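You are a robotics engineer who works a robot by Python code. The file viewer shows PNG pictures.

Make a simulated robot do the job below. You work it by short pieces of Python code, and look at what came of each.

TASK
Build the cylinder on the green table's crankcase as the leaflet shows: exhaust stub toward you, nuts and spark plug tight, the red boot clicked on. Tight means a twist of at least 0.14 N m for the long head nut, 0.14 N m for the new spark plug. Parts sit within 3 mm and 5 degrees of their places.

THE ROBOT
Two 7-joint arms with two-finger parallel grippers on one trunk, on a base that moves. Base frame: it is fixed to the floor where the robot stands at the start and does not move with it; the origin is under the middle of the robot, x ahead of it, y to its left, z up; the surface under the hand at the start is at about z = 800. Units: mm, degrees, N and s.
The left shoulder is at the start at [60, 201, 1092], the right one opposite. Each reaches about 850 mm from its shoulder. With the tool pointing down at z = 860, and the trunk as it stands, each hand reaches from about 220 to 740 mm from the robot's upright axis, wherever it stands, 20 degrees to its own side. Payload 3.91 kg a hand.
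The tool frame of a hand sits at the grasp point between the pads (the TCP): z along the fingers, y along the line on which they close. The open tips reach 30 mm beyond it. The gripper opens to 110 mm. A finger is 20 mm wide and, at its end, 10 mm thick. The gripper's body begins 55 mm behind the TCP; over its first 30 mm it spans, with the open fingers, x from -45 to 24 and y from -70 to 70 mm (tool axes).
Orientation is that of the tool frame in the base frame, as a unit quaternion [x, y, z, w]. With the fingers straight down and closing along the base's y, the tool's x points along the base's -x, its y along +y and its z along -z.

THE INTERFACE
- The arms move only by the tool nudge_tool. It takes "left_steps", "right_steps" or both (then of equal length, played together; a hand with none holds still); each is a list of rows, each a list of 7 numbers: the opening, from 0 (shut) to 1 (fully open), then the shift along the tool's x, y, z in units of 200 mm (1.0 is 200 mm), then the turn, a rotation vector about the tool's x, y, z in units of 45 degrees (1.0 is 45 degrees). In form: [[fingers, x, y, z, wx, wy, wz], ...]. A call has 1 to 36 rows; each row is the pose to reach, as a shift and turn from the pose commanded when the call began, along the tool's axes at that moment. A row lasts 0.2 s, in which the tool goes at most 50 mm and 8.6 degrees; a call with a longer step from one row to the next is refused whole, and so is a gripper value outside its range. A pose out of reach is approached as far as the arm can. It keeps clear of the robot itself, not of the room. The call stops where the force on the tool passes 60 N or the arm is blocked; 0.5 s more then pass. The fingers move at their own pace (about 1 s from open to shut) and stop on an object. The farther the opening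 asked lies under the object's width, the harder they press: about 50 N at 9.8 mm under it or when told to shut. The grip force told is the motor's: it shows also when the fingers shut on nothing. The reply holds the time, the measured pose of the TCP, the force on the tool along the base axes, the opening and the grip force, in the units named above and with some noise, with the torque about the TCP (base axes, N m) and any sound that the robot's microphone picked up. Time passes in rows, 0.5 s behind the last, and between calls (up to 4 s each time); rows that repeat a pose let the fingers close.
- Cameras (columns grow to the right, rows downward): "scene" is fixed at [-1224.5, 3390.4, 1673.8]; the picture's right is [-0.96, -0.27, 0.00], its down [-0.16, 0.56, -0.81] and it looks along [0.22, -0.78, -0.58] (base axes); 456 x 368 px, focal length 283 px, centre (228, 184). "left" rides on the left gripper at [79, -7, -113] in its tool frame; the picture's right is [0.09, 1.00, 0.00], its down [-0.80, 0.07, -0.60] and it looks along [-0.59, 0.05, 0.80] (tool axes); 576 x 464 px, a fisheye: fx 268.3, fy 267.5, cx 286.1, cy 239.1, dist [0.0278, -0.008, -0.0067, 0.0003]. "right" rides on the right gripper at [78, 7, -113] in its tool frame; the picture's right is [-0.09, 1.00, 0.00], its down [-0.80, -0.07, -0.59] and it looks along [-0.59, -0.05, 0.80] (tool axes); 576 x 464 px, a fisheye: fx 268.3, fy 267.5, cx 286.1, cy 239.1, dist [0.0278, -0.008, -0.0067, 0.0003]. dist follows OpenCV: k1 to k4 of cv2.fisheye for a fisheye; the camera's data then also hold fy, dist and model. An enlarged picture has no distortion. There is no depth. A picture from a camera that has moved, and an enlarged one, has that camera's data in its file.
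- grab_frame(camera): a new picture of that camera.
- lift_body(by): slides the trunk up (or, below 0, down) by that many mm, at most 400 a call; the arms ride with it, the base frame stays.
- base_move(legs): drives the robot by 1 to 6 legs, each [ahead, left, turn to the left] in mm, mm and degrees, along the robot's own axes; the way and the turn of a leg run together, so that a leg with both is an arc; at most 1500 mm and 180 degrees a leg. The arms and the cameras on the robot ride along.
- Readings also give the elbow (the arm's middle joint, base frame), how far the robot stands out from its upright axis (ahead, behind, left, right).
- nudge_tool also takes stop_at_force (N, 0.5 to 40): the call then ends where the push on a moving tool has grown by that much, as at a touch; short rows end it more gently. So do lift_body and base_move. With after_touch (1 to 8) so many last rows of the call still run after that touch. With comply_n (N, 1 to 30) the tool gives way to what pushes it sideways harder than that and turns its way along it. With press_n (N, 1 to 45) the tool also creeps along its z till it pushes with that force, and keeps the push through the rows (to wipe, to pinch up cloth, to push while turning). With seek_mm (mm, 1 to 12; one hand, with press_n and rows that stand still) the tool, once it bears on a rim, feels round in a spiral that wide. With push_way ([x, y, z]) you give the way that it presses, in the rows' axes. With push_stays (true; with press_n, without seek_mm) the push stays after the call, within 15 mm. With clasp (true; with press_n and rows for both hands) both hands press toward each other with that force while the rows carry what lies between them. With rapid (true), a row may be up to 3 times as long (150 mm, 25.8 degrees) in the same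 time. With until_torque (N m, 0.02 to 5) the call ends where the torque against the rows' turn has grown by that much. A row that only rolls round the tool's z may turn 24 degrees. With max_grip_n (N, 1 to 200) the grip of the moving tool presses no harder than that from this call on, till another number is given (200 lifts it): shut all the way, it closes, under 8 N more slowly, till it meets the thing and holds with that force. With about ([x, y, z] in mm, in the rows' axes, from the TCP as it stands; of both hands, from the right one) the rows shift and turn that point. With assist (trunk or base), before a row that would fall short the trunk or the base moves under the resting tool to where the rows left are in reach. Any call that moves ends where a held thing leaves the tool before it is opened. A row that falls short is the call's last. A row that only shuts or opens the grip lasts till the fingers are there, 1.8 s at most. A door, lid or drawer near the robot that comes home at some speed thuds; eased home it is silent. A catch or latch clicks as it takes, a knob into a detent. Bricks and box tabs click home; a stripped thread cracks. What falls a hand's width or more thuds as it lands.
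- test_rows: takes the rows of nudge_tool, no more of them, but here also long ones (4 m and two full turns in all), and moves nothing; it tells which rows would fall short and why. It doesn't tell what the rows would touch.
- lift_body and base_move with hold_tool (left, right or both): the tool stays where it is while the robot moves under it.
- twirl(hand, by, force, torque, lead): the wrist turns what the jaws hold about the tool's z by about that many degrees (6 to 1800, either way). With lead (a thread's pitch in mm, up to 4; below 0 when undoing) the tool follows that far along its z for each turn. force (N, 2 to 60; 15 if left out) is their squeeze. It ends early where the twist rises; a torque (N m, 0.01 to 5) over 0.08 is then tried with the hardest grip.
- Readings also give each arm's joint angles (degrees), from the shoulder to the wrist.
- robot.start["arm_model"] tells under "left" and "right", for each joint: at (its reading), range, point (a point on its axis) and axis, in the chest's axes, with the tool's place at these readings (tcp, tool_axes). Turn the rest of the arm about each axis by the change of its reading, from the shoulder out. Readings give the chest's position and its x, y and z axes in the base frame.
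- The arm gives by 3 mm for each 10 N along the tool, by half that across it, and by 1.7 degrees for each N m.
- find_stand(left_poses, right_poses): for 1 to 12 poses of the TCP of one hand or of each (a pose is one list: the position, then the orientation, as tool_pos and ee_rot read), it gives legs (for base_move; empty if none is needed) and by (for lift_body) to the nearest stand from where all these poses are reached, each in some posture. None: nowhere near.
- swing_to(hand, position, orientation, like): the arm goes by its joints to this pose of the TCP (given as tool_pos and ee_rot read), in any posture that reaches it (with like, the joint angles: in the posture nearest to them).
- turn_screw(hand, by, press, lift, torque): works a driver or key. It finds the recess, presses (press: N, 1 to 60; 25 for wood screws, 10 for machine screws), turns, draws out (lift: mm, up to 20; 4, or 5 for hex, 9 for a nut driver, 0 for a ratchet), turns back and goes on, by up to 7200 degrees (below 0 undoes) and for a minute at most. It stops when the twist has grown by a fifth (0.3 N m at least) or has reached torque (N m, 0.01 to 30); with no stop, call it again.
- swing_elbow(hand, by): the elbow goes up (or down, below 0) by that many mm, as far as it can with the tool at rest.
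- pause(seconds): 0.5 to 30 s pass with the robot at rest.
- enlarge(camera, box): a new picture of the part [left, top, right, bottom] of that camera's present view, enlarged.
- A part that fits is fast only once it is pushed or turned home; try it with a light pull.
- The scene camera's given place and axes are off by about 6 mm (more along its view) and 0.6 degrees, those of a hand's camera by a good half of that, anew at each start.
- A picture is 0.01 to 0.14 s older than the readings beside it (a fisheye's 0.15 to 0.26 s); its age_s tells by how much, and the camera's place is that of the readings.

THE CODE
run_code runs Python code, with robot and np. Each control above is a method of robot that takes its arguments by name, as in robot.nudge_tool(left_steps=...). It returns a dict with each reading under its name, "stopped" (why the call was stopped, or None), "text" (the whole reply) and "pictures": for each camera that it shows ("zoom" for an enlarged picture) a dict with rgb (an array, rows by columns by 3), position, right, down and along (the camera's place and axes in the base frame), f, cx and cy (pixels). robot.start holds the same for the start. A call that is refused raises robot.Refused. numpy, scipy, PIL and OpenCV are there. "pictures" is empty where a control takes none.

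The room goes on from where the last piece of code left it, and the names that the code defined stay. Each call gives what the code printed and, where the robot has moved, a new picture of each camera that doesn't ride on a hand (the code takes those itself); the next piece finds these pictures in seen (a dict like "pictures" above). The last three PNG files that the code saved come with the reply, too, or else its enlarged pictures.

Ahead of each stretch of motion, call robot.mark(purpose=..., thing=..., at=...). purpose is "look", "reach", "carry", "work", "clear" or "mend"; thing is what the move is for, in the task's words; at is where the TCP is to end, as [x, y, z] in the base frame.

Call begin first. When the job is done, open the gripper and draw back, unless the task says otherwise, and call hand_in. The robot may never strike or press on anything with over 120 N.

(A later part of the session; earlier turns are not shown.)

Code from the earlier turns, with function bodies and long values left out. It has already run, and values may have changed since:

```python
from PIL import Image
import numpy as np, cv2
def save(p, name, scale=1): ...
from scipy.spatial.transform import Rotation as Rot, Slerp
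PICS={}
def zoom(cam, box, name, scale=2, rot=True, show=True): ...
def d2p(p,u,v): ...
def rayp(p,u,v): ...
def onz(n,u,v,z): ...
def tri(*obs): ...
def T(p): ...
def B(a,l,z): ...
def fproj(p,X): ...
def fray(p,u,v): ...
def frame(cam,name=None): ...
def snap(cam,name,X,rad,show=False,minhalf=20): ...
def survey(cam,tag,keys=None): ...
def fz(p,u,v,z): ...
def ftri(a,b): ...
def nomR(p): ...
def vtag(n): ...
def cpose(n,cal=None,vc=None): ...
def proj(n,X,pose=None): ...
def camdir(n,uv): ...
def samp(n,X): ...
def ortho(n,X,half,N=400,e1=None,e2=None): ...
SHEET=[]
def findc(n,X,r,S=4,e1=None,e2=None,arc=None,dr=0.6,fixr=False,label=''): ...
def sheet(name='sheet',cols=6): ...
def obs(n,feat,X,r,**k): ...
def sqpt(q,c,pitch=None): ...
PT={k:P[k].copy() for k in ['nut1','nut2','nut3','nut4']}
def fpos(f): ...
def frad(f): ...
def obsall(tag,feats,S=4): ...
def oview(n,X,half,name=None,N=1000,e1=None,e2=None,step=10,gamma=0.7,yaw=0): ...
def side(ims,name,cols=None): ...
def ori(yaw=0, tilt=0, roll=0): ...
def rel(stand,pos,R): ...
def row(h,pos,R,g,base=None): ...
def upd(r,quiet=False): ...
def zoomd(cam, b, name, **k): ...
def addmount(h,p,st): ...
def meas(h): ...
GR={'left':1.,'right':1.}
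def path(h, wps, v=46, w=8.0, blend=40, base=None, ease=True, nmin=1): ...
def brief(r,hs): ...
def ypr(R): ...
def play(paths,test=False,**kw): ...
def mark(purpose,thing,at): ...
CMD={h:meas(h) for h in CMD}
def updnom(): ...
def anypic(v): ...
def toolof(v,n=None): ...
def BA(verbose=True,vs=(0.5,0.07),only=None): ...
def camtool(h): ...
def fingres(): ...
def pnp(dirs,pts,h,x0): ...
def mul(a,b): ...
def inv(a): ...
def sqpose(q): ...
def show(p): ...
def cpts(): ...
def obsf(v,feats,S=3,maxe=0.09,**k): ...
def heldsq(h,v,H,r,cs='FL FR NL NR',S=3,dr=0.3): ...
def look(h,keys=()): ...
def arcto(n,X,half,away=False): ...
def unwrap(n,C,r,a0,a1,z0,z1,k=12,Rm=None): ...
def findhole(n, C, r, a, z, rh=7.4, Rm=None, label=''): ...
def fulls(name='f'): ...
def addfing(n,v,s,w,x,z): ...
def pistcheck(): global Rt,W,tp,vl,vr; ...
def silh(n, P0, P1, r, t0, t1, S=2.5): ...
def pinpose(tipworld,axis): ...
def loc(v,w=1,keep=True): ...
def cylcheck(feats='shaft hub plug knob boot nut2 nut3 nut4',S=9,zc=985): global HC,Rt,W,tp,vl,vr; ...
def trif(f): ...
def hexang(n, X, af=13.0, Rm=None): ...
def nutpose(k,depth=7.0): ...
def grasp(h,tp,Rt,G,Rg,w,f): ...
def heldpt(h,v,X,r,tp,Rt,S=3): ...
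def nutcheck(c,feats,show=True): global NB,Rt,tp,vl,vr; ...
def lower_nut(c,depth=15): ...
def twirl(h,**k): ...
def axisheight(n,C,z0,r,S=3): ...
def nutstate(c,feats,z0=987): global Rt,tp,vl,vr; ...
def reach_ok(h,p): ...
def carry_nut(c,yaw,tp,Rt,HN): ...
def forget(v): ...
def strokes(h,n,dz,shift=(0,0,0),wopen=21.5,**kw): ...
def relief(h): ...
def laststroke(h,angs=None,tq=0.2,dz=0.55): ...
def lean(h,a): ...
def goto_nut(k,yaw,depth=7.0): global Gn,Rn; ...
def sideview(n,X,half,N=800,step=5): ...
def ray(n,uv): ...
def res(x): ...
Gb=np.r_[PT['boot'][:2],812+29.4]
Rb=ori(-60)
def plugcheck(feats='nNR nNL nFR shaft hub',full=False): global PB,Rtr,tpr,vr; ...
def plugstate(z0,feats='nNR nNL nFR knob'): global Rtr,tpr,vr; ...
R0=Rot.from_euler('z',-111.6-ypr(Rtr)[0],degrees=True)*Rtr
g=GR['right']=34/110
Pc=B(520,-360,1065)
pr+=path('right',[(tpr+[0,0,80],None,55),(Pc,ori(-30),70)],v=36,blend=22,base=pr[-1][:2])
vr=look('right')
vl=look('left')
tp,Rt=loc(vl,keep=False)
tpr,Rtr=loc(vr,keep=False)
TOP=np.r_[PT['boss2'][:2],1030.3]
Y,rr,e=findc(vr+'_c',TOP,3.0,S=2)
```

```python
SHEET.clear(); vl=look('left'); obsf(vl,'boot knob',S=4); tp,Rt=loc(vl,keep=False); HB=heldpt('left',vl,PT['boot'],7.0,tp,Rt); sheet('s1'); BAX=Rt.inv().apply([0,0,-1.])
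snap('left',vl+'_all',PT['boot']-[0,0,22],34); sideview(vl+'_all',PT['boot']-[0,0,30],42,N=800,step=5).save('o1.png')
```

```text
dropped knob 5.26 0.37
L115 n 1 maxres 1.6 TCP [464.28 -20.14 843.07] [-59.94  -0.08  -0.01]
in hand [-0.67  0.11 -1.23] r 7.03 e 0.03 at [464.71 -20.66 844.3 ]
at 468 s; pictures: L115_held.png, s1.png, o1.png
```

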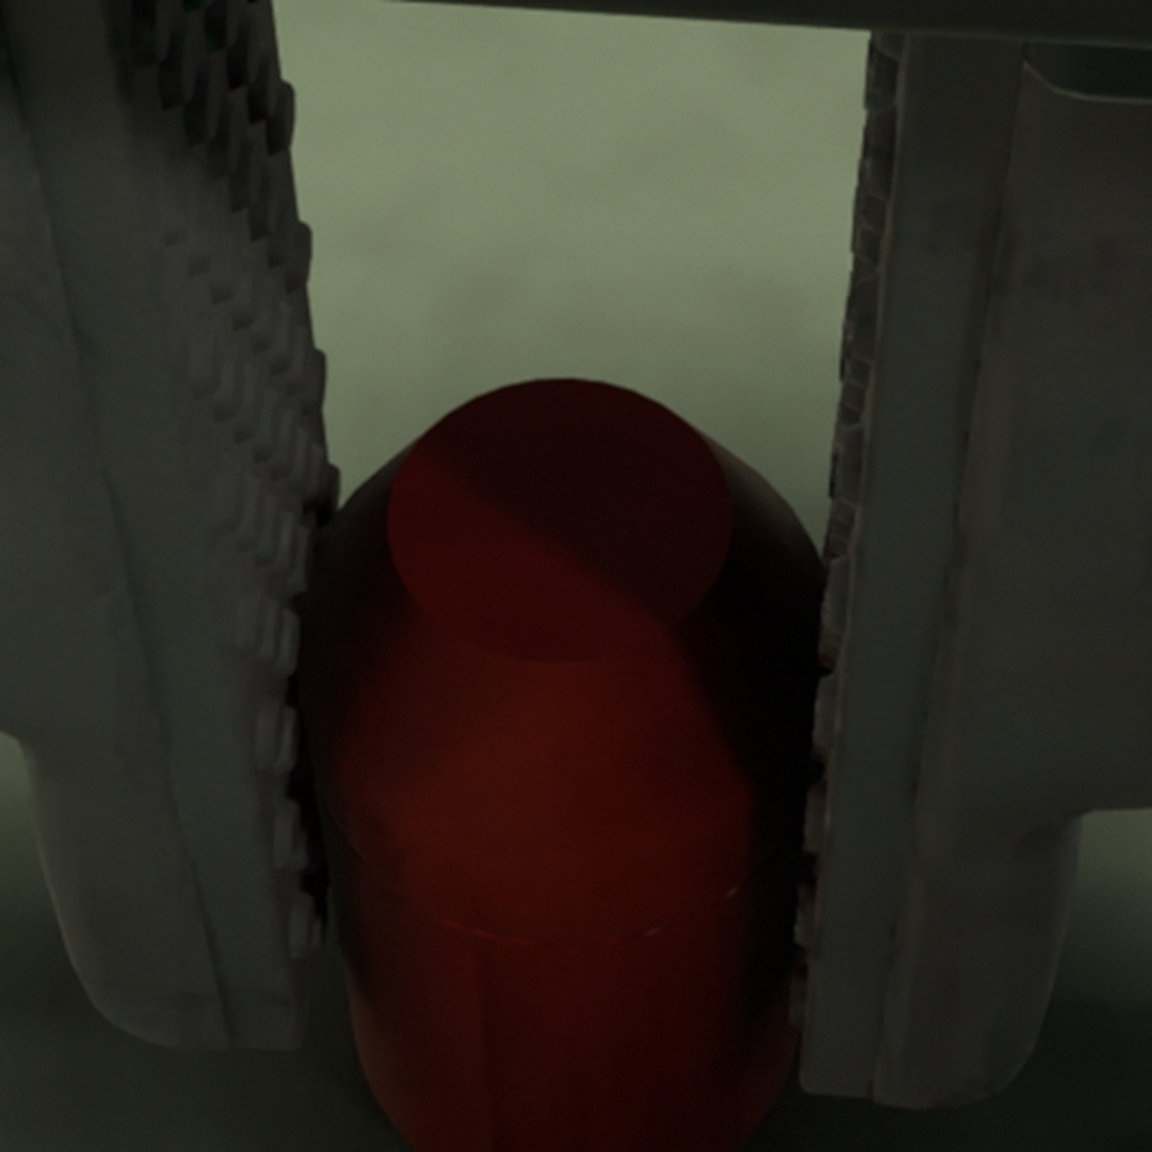

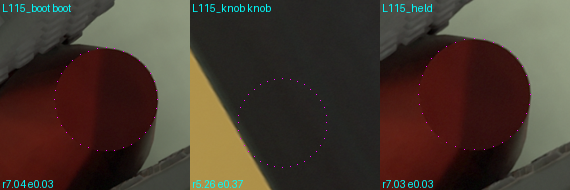

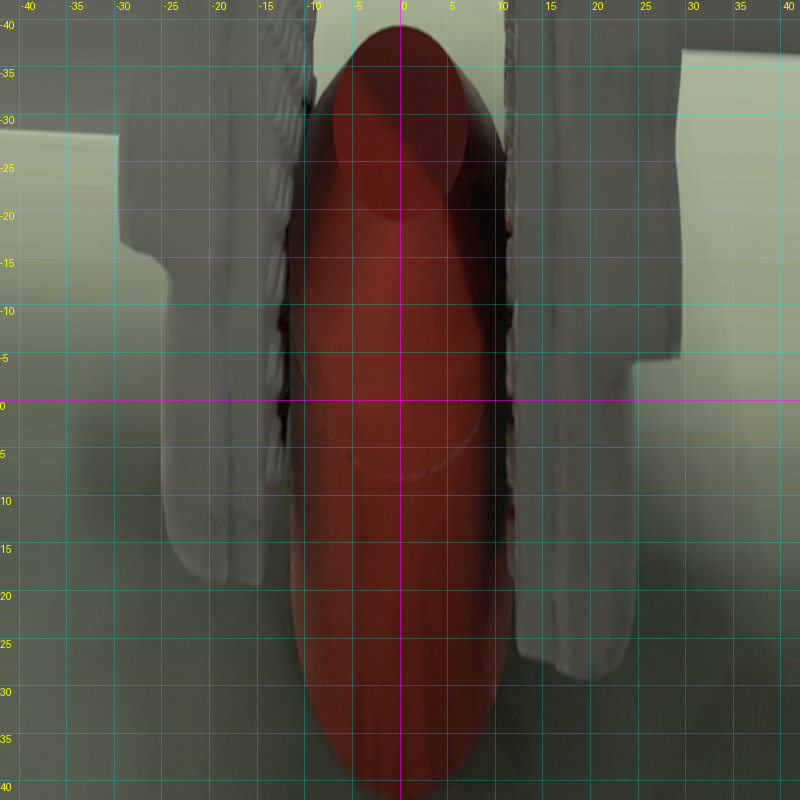

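```python
CMD['left']=(tp,Rt); Rg=ori(-5)
tg=TOP+[0,0,5]-Rg.apply(HB+44*BAX)
pth=path('left',[(tp+[0,0,80],None,None),(B(590,-100,1098),ori(-22),None),(tg+[0,0,20],Rg,None)],v=40,blend=50)
pth+=path('left',[(tg,Rg,None)],v=10,base=pth[-1][:2])
print([tuple(T(q[0]).round().astype(int).tolist()) for q in pth])
if reach_ok('left',pth): mark('carry','red boot',tg-[0,0,30]); r=play({'left':pth})
```

```text
[(464, -20, 859), (464, -20, 890), (471, -25, 926), (489, -36, 957), (510, -49, 987), (531, -63, 1016), (553, -76, 1046), (574, -90, 1074), (600, -107, 1092), (629, -128, 1098), (657, -147, 1098), (675, -160, 1098), (684, -166, 1098), (684, -166, 1094), (684, -166, 1086), (684, -166, 1081), (684, -166, 1078)]
17 every row is in reach
t 472.4 stopped: None
  left T [ 683.68 -166.84 1077.8 ] ypr [-5.29  0.03 -0.11] F [ 0.95  0.06 -0.6 ] M [-0.03  0.02  0.  ] w 21.8 gf 49.6
  >> ["left joints allow a turn about the tool's z of: [220.0, -150.0]", 'stops so far: 1, the hardest at 63 N']
at 472 s; pictures: scene
```

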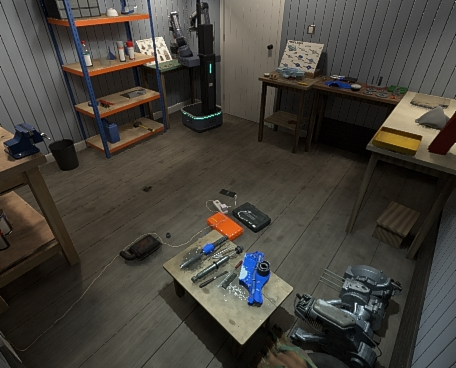

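```python
def bootcheck(feats='nNR nNL nFR nFL'):
    global vl,vr,tp,Rt,BB
    SHEET.clear(); vl=look('left'); vr=look('right'); obsf(vl,feats,S=4); tp,Rt=loc(vl,keep=False)
    X=tp+Rt.apply(HB); n=vl+'_held'; snap('left',n,X-[0,0,25],40); Y,rr,e=findc(n,X,7.0,S=3); print('in hand',Rt.inv().apply(Y-tp),'r %.2f e %.2f'%(rr,e))
    BB=Y+Rt.apply(44*BAX); print('mouth - terminal top',T(BB-TOP),'boot top',T(Y))
    obsf(vr,'nNR nNL shaft hub',S=4); loc(vr,keep=False); sheet('s1')
    snap('right',vr+'_c',TOP-[0,0,10],55)
    side([Image.fromarray(PICS[n]['rgb']).resize((800,800),Image.LANCZOS).rotate(180),sideview(vr+'_c',np.r_[TOP[:2],1020],50,N=800,step=5)],'o1')
bootcheck()
```

```text
dropped nFR 4.02 0.33
dropped nFL 4.38 0.14
L116 n 2 maxres 1.3 TCP [ 683.58 -167.17 1078.31] [-5.33  0.03 -0.02]
in hand [-0.67  0.08 -1.23] r 7.01 e 0.03
mouth - terminal top [-0.27 -0.87  5.25] boot top [ 684.25 -167.15 1079.55]
R117 n 4 maxres 1.5 TCP [ 521.6  -361.81 1064.17] [-29.77   0.1    0.34]
at 472 s; pictures: s1.png, o1.png
```

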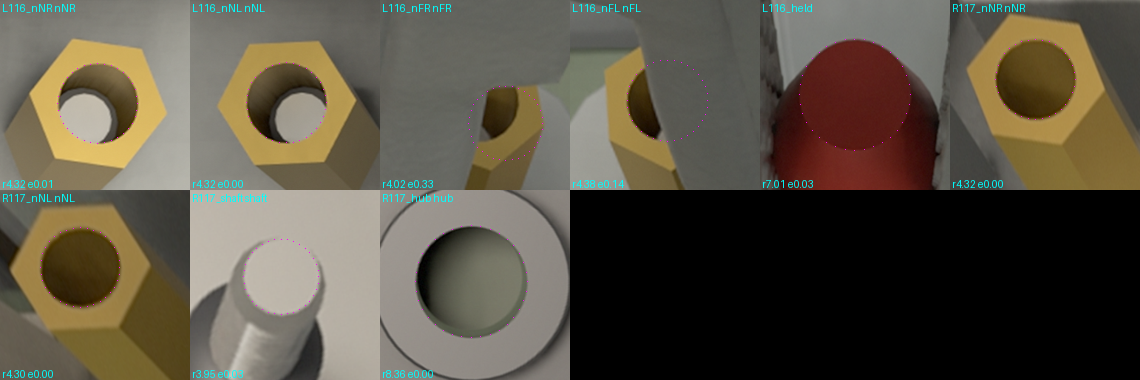

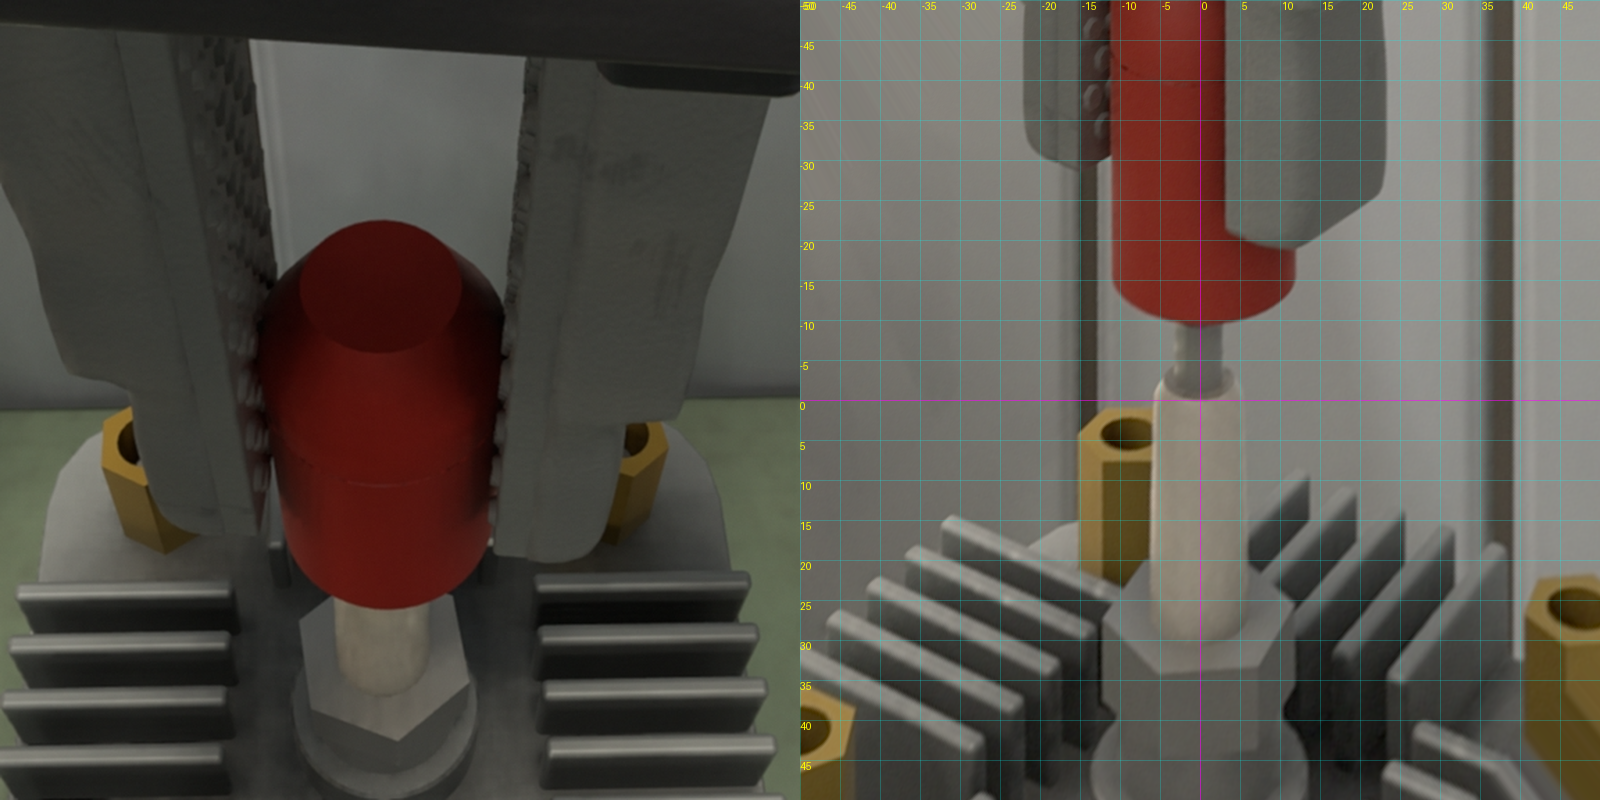

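```python
CMD['left']=(tp,Rt); off=BB-TOP; p1=tp-np.r_[off[:2],0]
r=play({'left':[(p1-[0,0,d],Rt,0.) for d in np.r_[2:38.1:3]]},stop_at_force=5)
```

```text
t 475.7 stopped: stopped in row 13 (left hand): the force on the tool changed by as much as was asked; the commanded pose now lies on the row's line, as far along as the tool got
  left T [ 683.49 -166.37 1044.8 ] ypr [-5.29 -0.    0.  ] F [ 1.08  0.54 -2.  ] M [ 0.08 -0.02 -0.02] w 21.8 gf 49.9
  >> ["left joints allow a turn about the tool's z of: [220.0, -160.0]", 'heard: snap', 'stops so far: 1, the hardest at 63 N', "stopped in row 13 (left hand): the force on the tool changed by as much as was asked; the commanded pose now lies on the row's line, as far along as the tool got"]
at 476 s; pictures: scene
```

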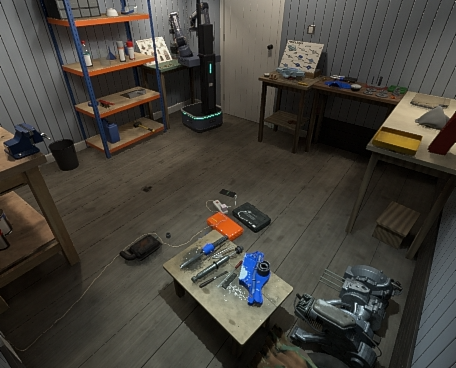

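```python
bootcheck('nNR nNL shaft')
```

```text
L118 n 3 maxres 1.2 TCP [ 684.13 -166.13 1044.89] [-5.33  0.05  0.1 ]
in hand [-0.71  0.1  -1.23] r 7.02 e 0.03
mouth - terminal top [  0.34   0.28 -28.18] boot top [ 684.84 -166.09 1046.12]
R119 n 4 maxres 1.5 TCP [ 521.75 -361.84 1064.06] [-29.77   0.1    0.34]
at 476 s; pictures: s1.png, o1.png
```

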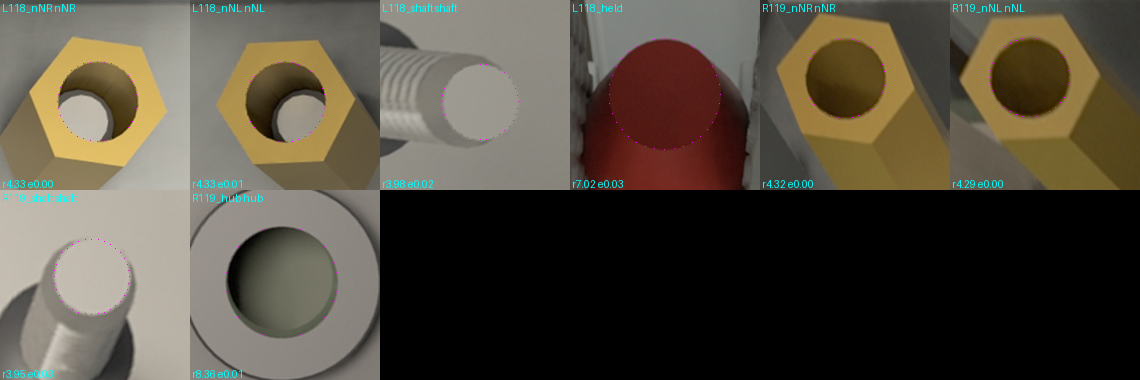

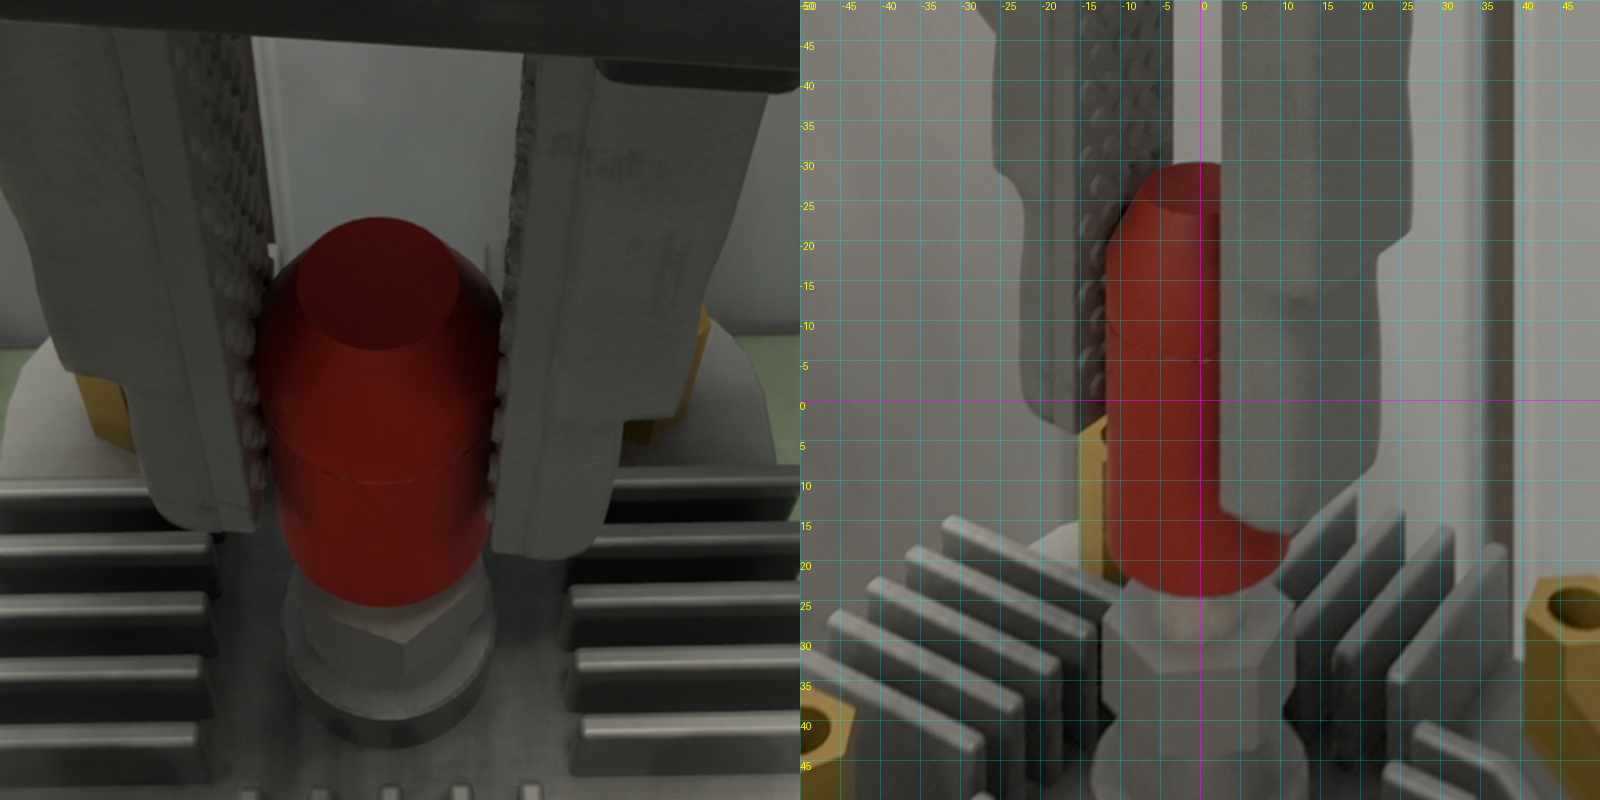

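```python
CMD['left']=(tp,Rt); mark('work','red boot',tp+[0,0,0.9])
r=play({'left':[(tp+[0,0,0.9],Rt,0.)]*3}); print(r.get('left_mean force'))
```

```text
t 476.3 stopped: None
  left T [ 683.4  -166.41 1044.8 ] ypr [-5.29  0.11  0.03] F [ 1.88 -0.1  -3.  ] M [ 0.03 -0.07 -0.01] w 21.8 gf 50.2
  >> ["left joints allow a turn about the tool's z of: [220.0, -160.0]", 'stops so far: 1, the hardest at 63 N']
[1.86, -1.77, -3.27]
at 476 s; pictures: scene
```

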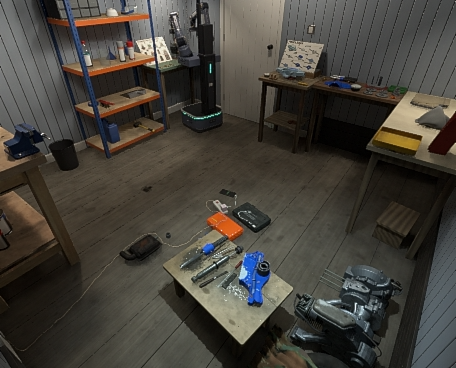

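```python
bootcheck('nNR nNL shaft')
```

```text
L120 n 3 maxres 1.1 TCP [ 684.02 -166.12 1044.86] [-5.32  0.16  0.11]
in hand [-0.67  0.08 -1.23] r 7.01 e 0.03
mouth - terminal top [  0.28   0.27 -28.21] boot top [ 684.7  -166.1  1046.09]
R121 n 4 maxres 1.5 TCP [ 521.86 -361.9  1064.07] [-29.77   0.11   0.34]
at 476 s; pictures: s1.png, o1.png
```

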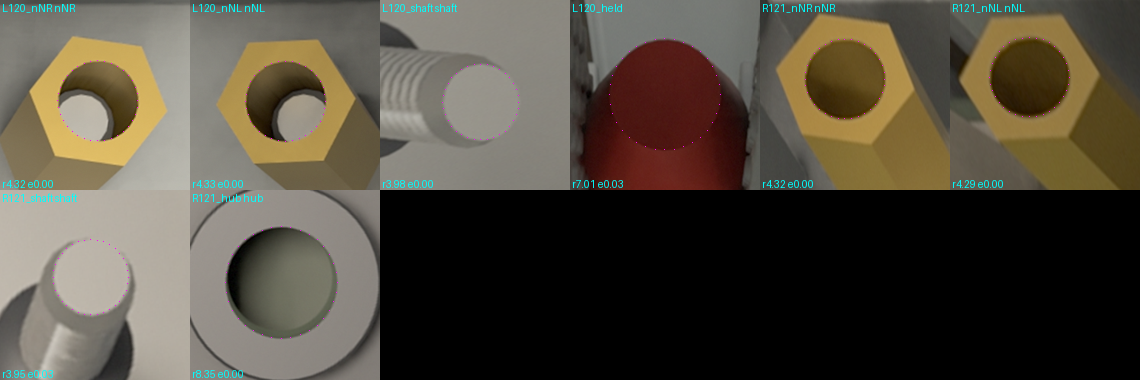

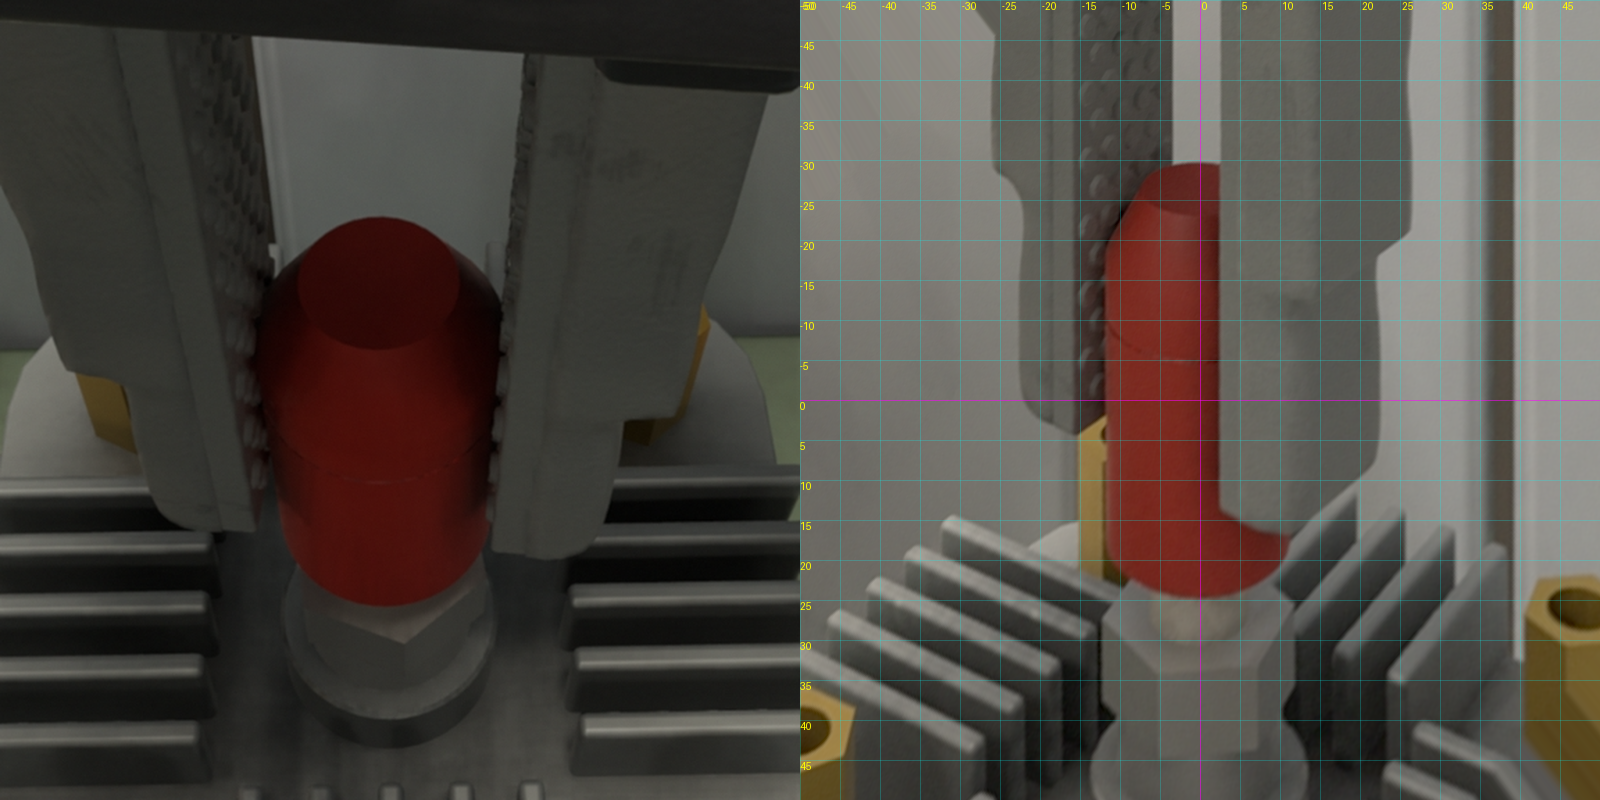

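```python
CMD['left']=(tp,Rt); g=GR['left']=38/110; Pc=B(520,-10,1085)
pl=[(tp,Rt,g)]+[(tp+[0,0,d],Rt,g) for d in (5,14)]
pl+=path('left',[(tp+[0,0,66],None,55),(Pc,ori(30),70)],v=38,blend=22,base=pl[-1][:2])
print([tuple(T(q[0]).round().astype(int).tolist()) for q in pl])
if reach_ok('left',pl): mark('clear','red boot',Pc); r=play({'left':pl})
```

```text
[(684, -166, 1045), (684, -166, 1050), (684, -166, 1059), (684, -166, 1073), (683, -165, 1099), (665, -148, 1108), (640, -124, 1104), (615, -100, 1100), (589, -76, 1096), (564, -52, 1092), (542, -31, 1088), (527, -17, 1086), (520, -10, 1085)]
13 every row is in reach
t 480.2 stopped: None
  left T [ 517.74   -9.98 1087.  ] ypr [30.26 -0.02 -0.23] F [-0.22 -0.52  0.6 ] M [0. 0. 0.] w 69.9 gf 0.0
  >> ["left joints allow a turn about the tool's z of: [260.0, -170.0]", 'stops so far: 1, the hardest at 63 N']
at 480 s; pictures: scene
```

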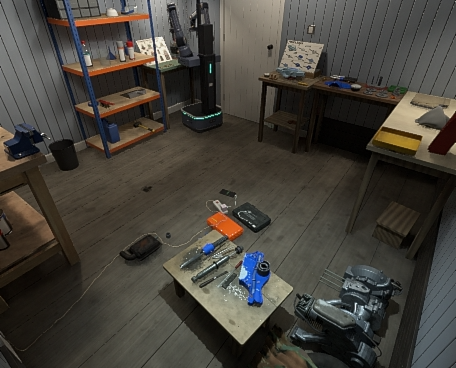

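```python
SHEET.clear(); vl=look('left'); vr=look('right'); fulls()
obsf(vl,'nNR nNL nFL knob',S=4); loc(vl,keep=False); obsf(vr,'nNR nNL nFR shaft hub',S=4); loc(vr,keep=False)
ims=[]
for h,v in (('left',vl),('right',vr)):
    snap(h,v+'_bt',TOP+[0,0,10],25); print(h,'boot top z, off axis, r, e',np.round(axisheight(v+'_bt',TOP,1046.2,7.0),2))
    snap(h,v+'_eng',np.r_[TOP[:2],940],135); ims.append(sideview(v+'_eng',np.r_[TOP[:2],905],165,N=850,step=1000))
side(ims,'o1')
```

```text
L122 n 4 maxres 4.1 TCP [ 519.46  -11.29 1086.86] [30.04  0.11 -0.18]
R123 n 5 maxres 1.5 TCP [ 521.67 -361.24 1064.38] [-29.77   0.09   0.29]
left boot top z, off axis, r, e [1046.41    0.01    7.03    0.03]
right boot top z, off axis, r, e [1046.47    0.12    7.04    0.03]
at 480 s; pictures: f.png, o1.png
```

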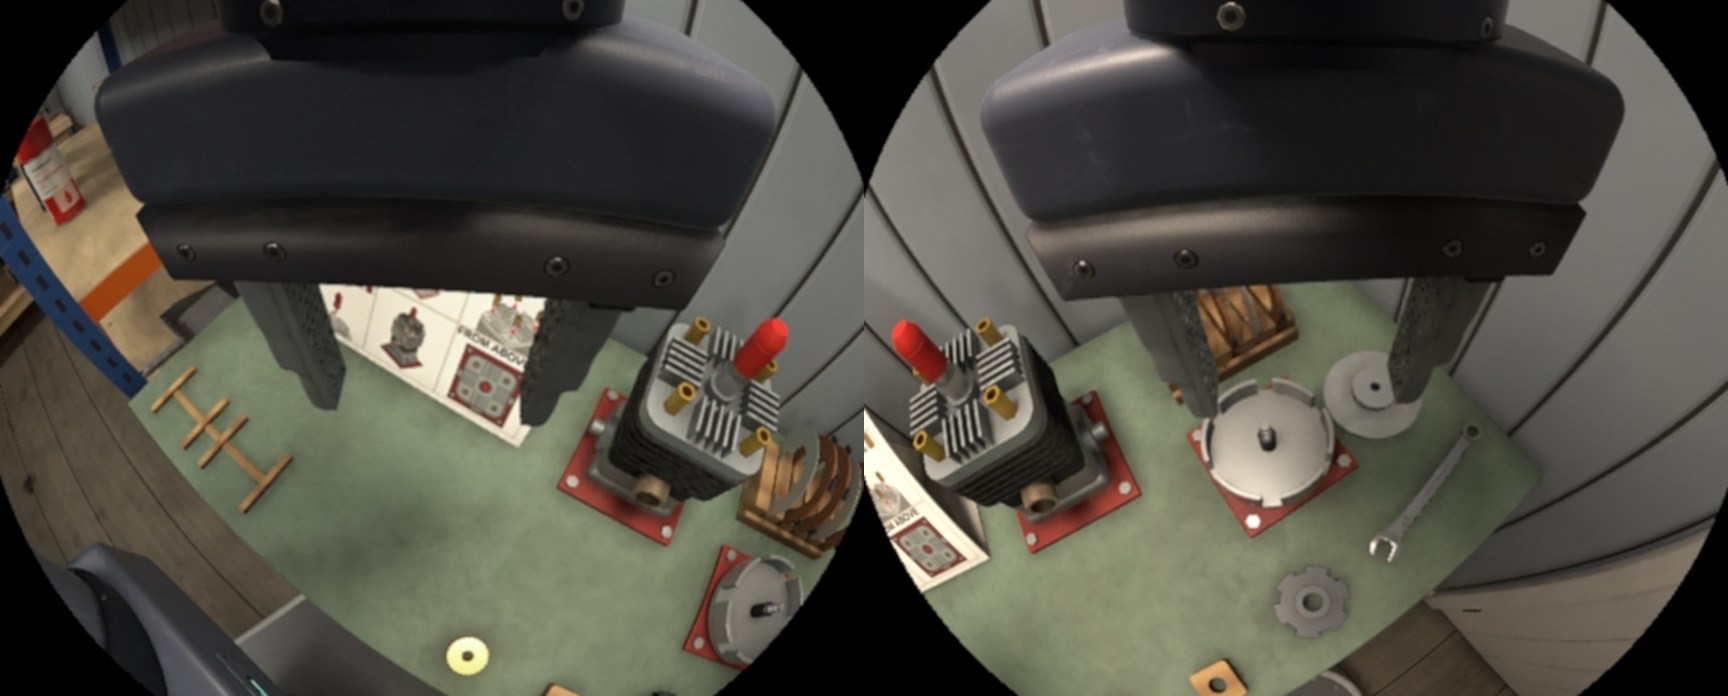

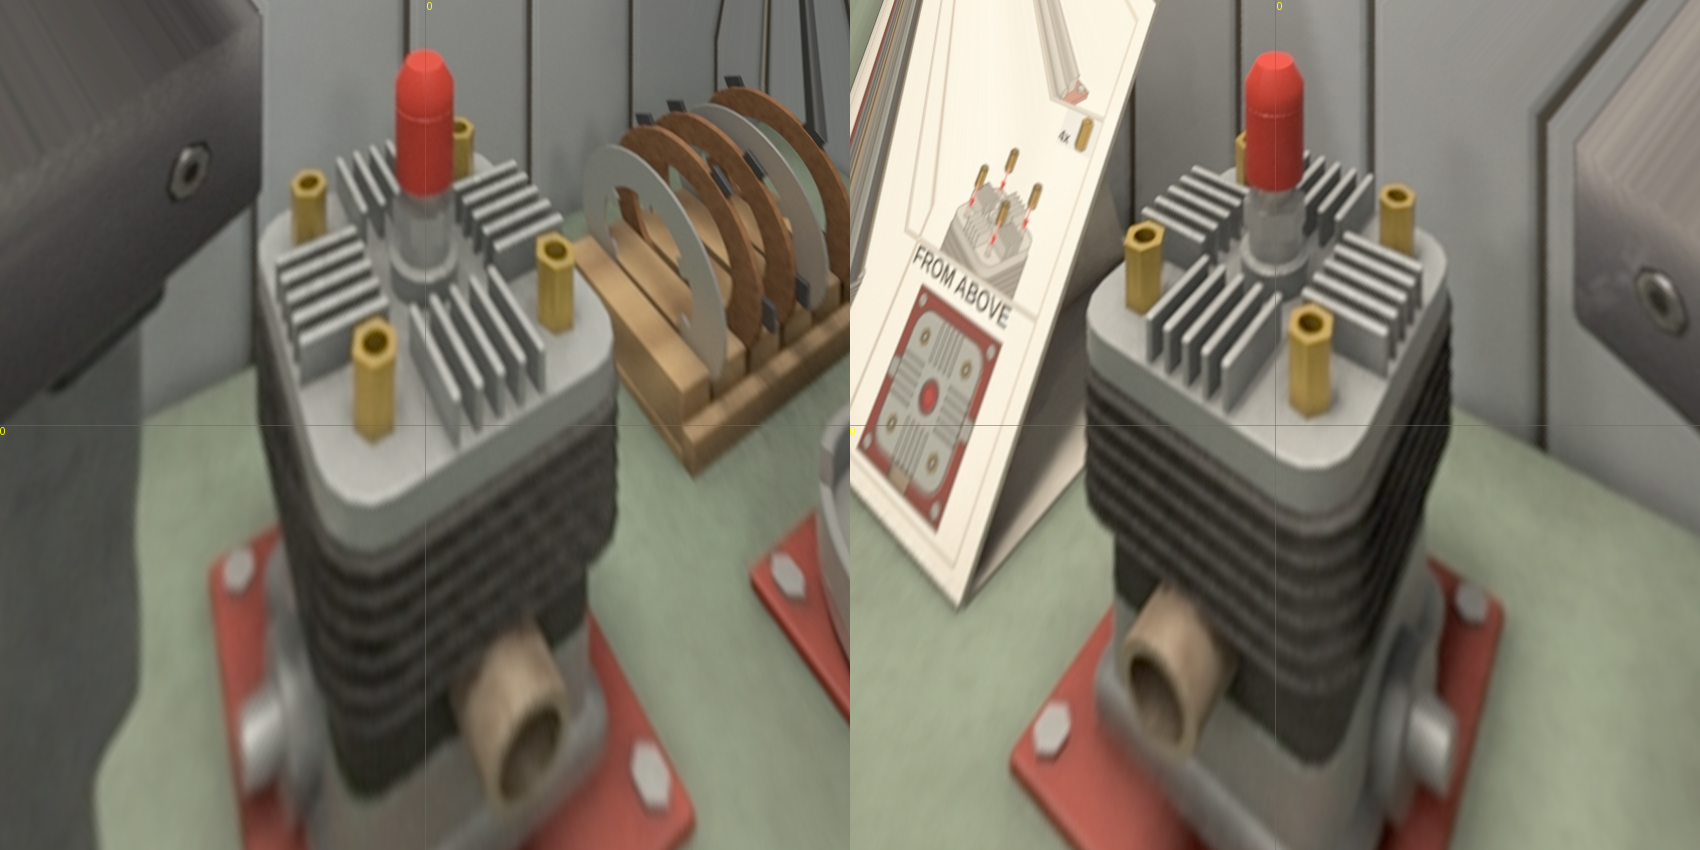

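Request:
hand_in()

```text
Handed in.
```

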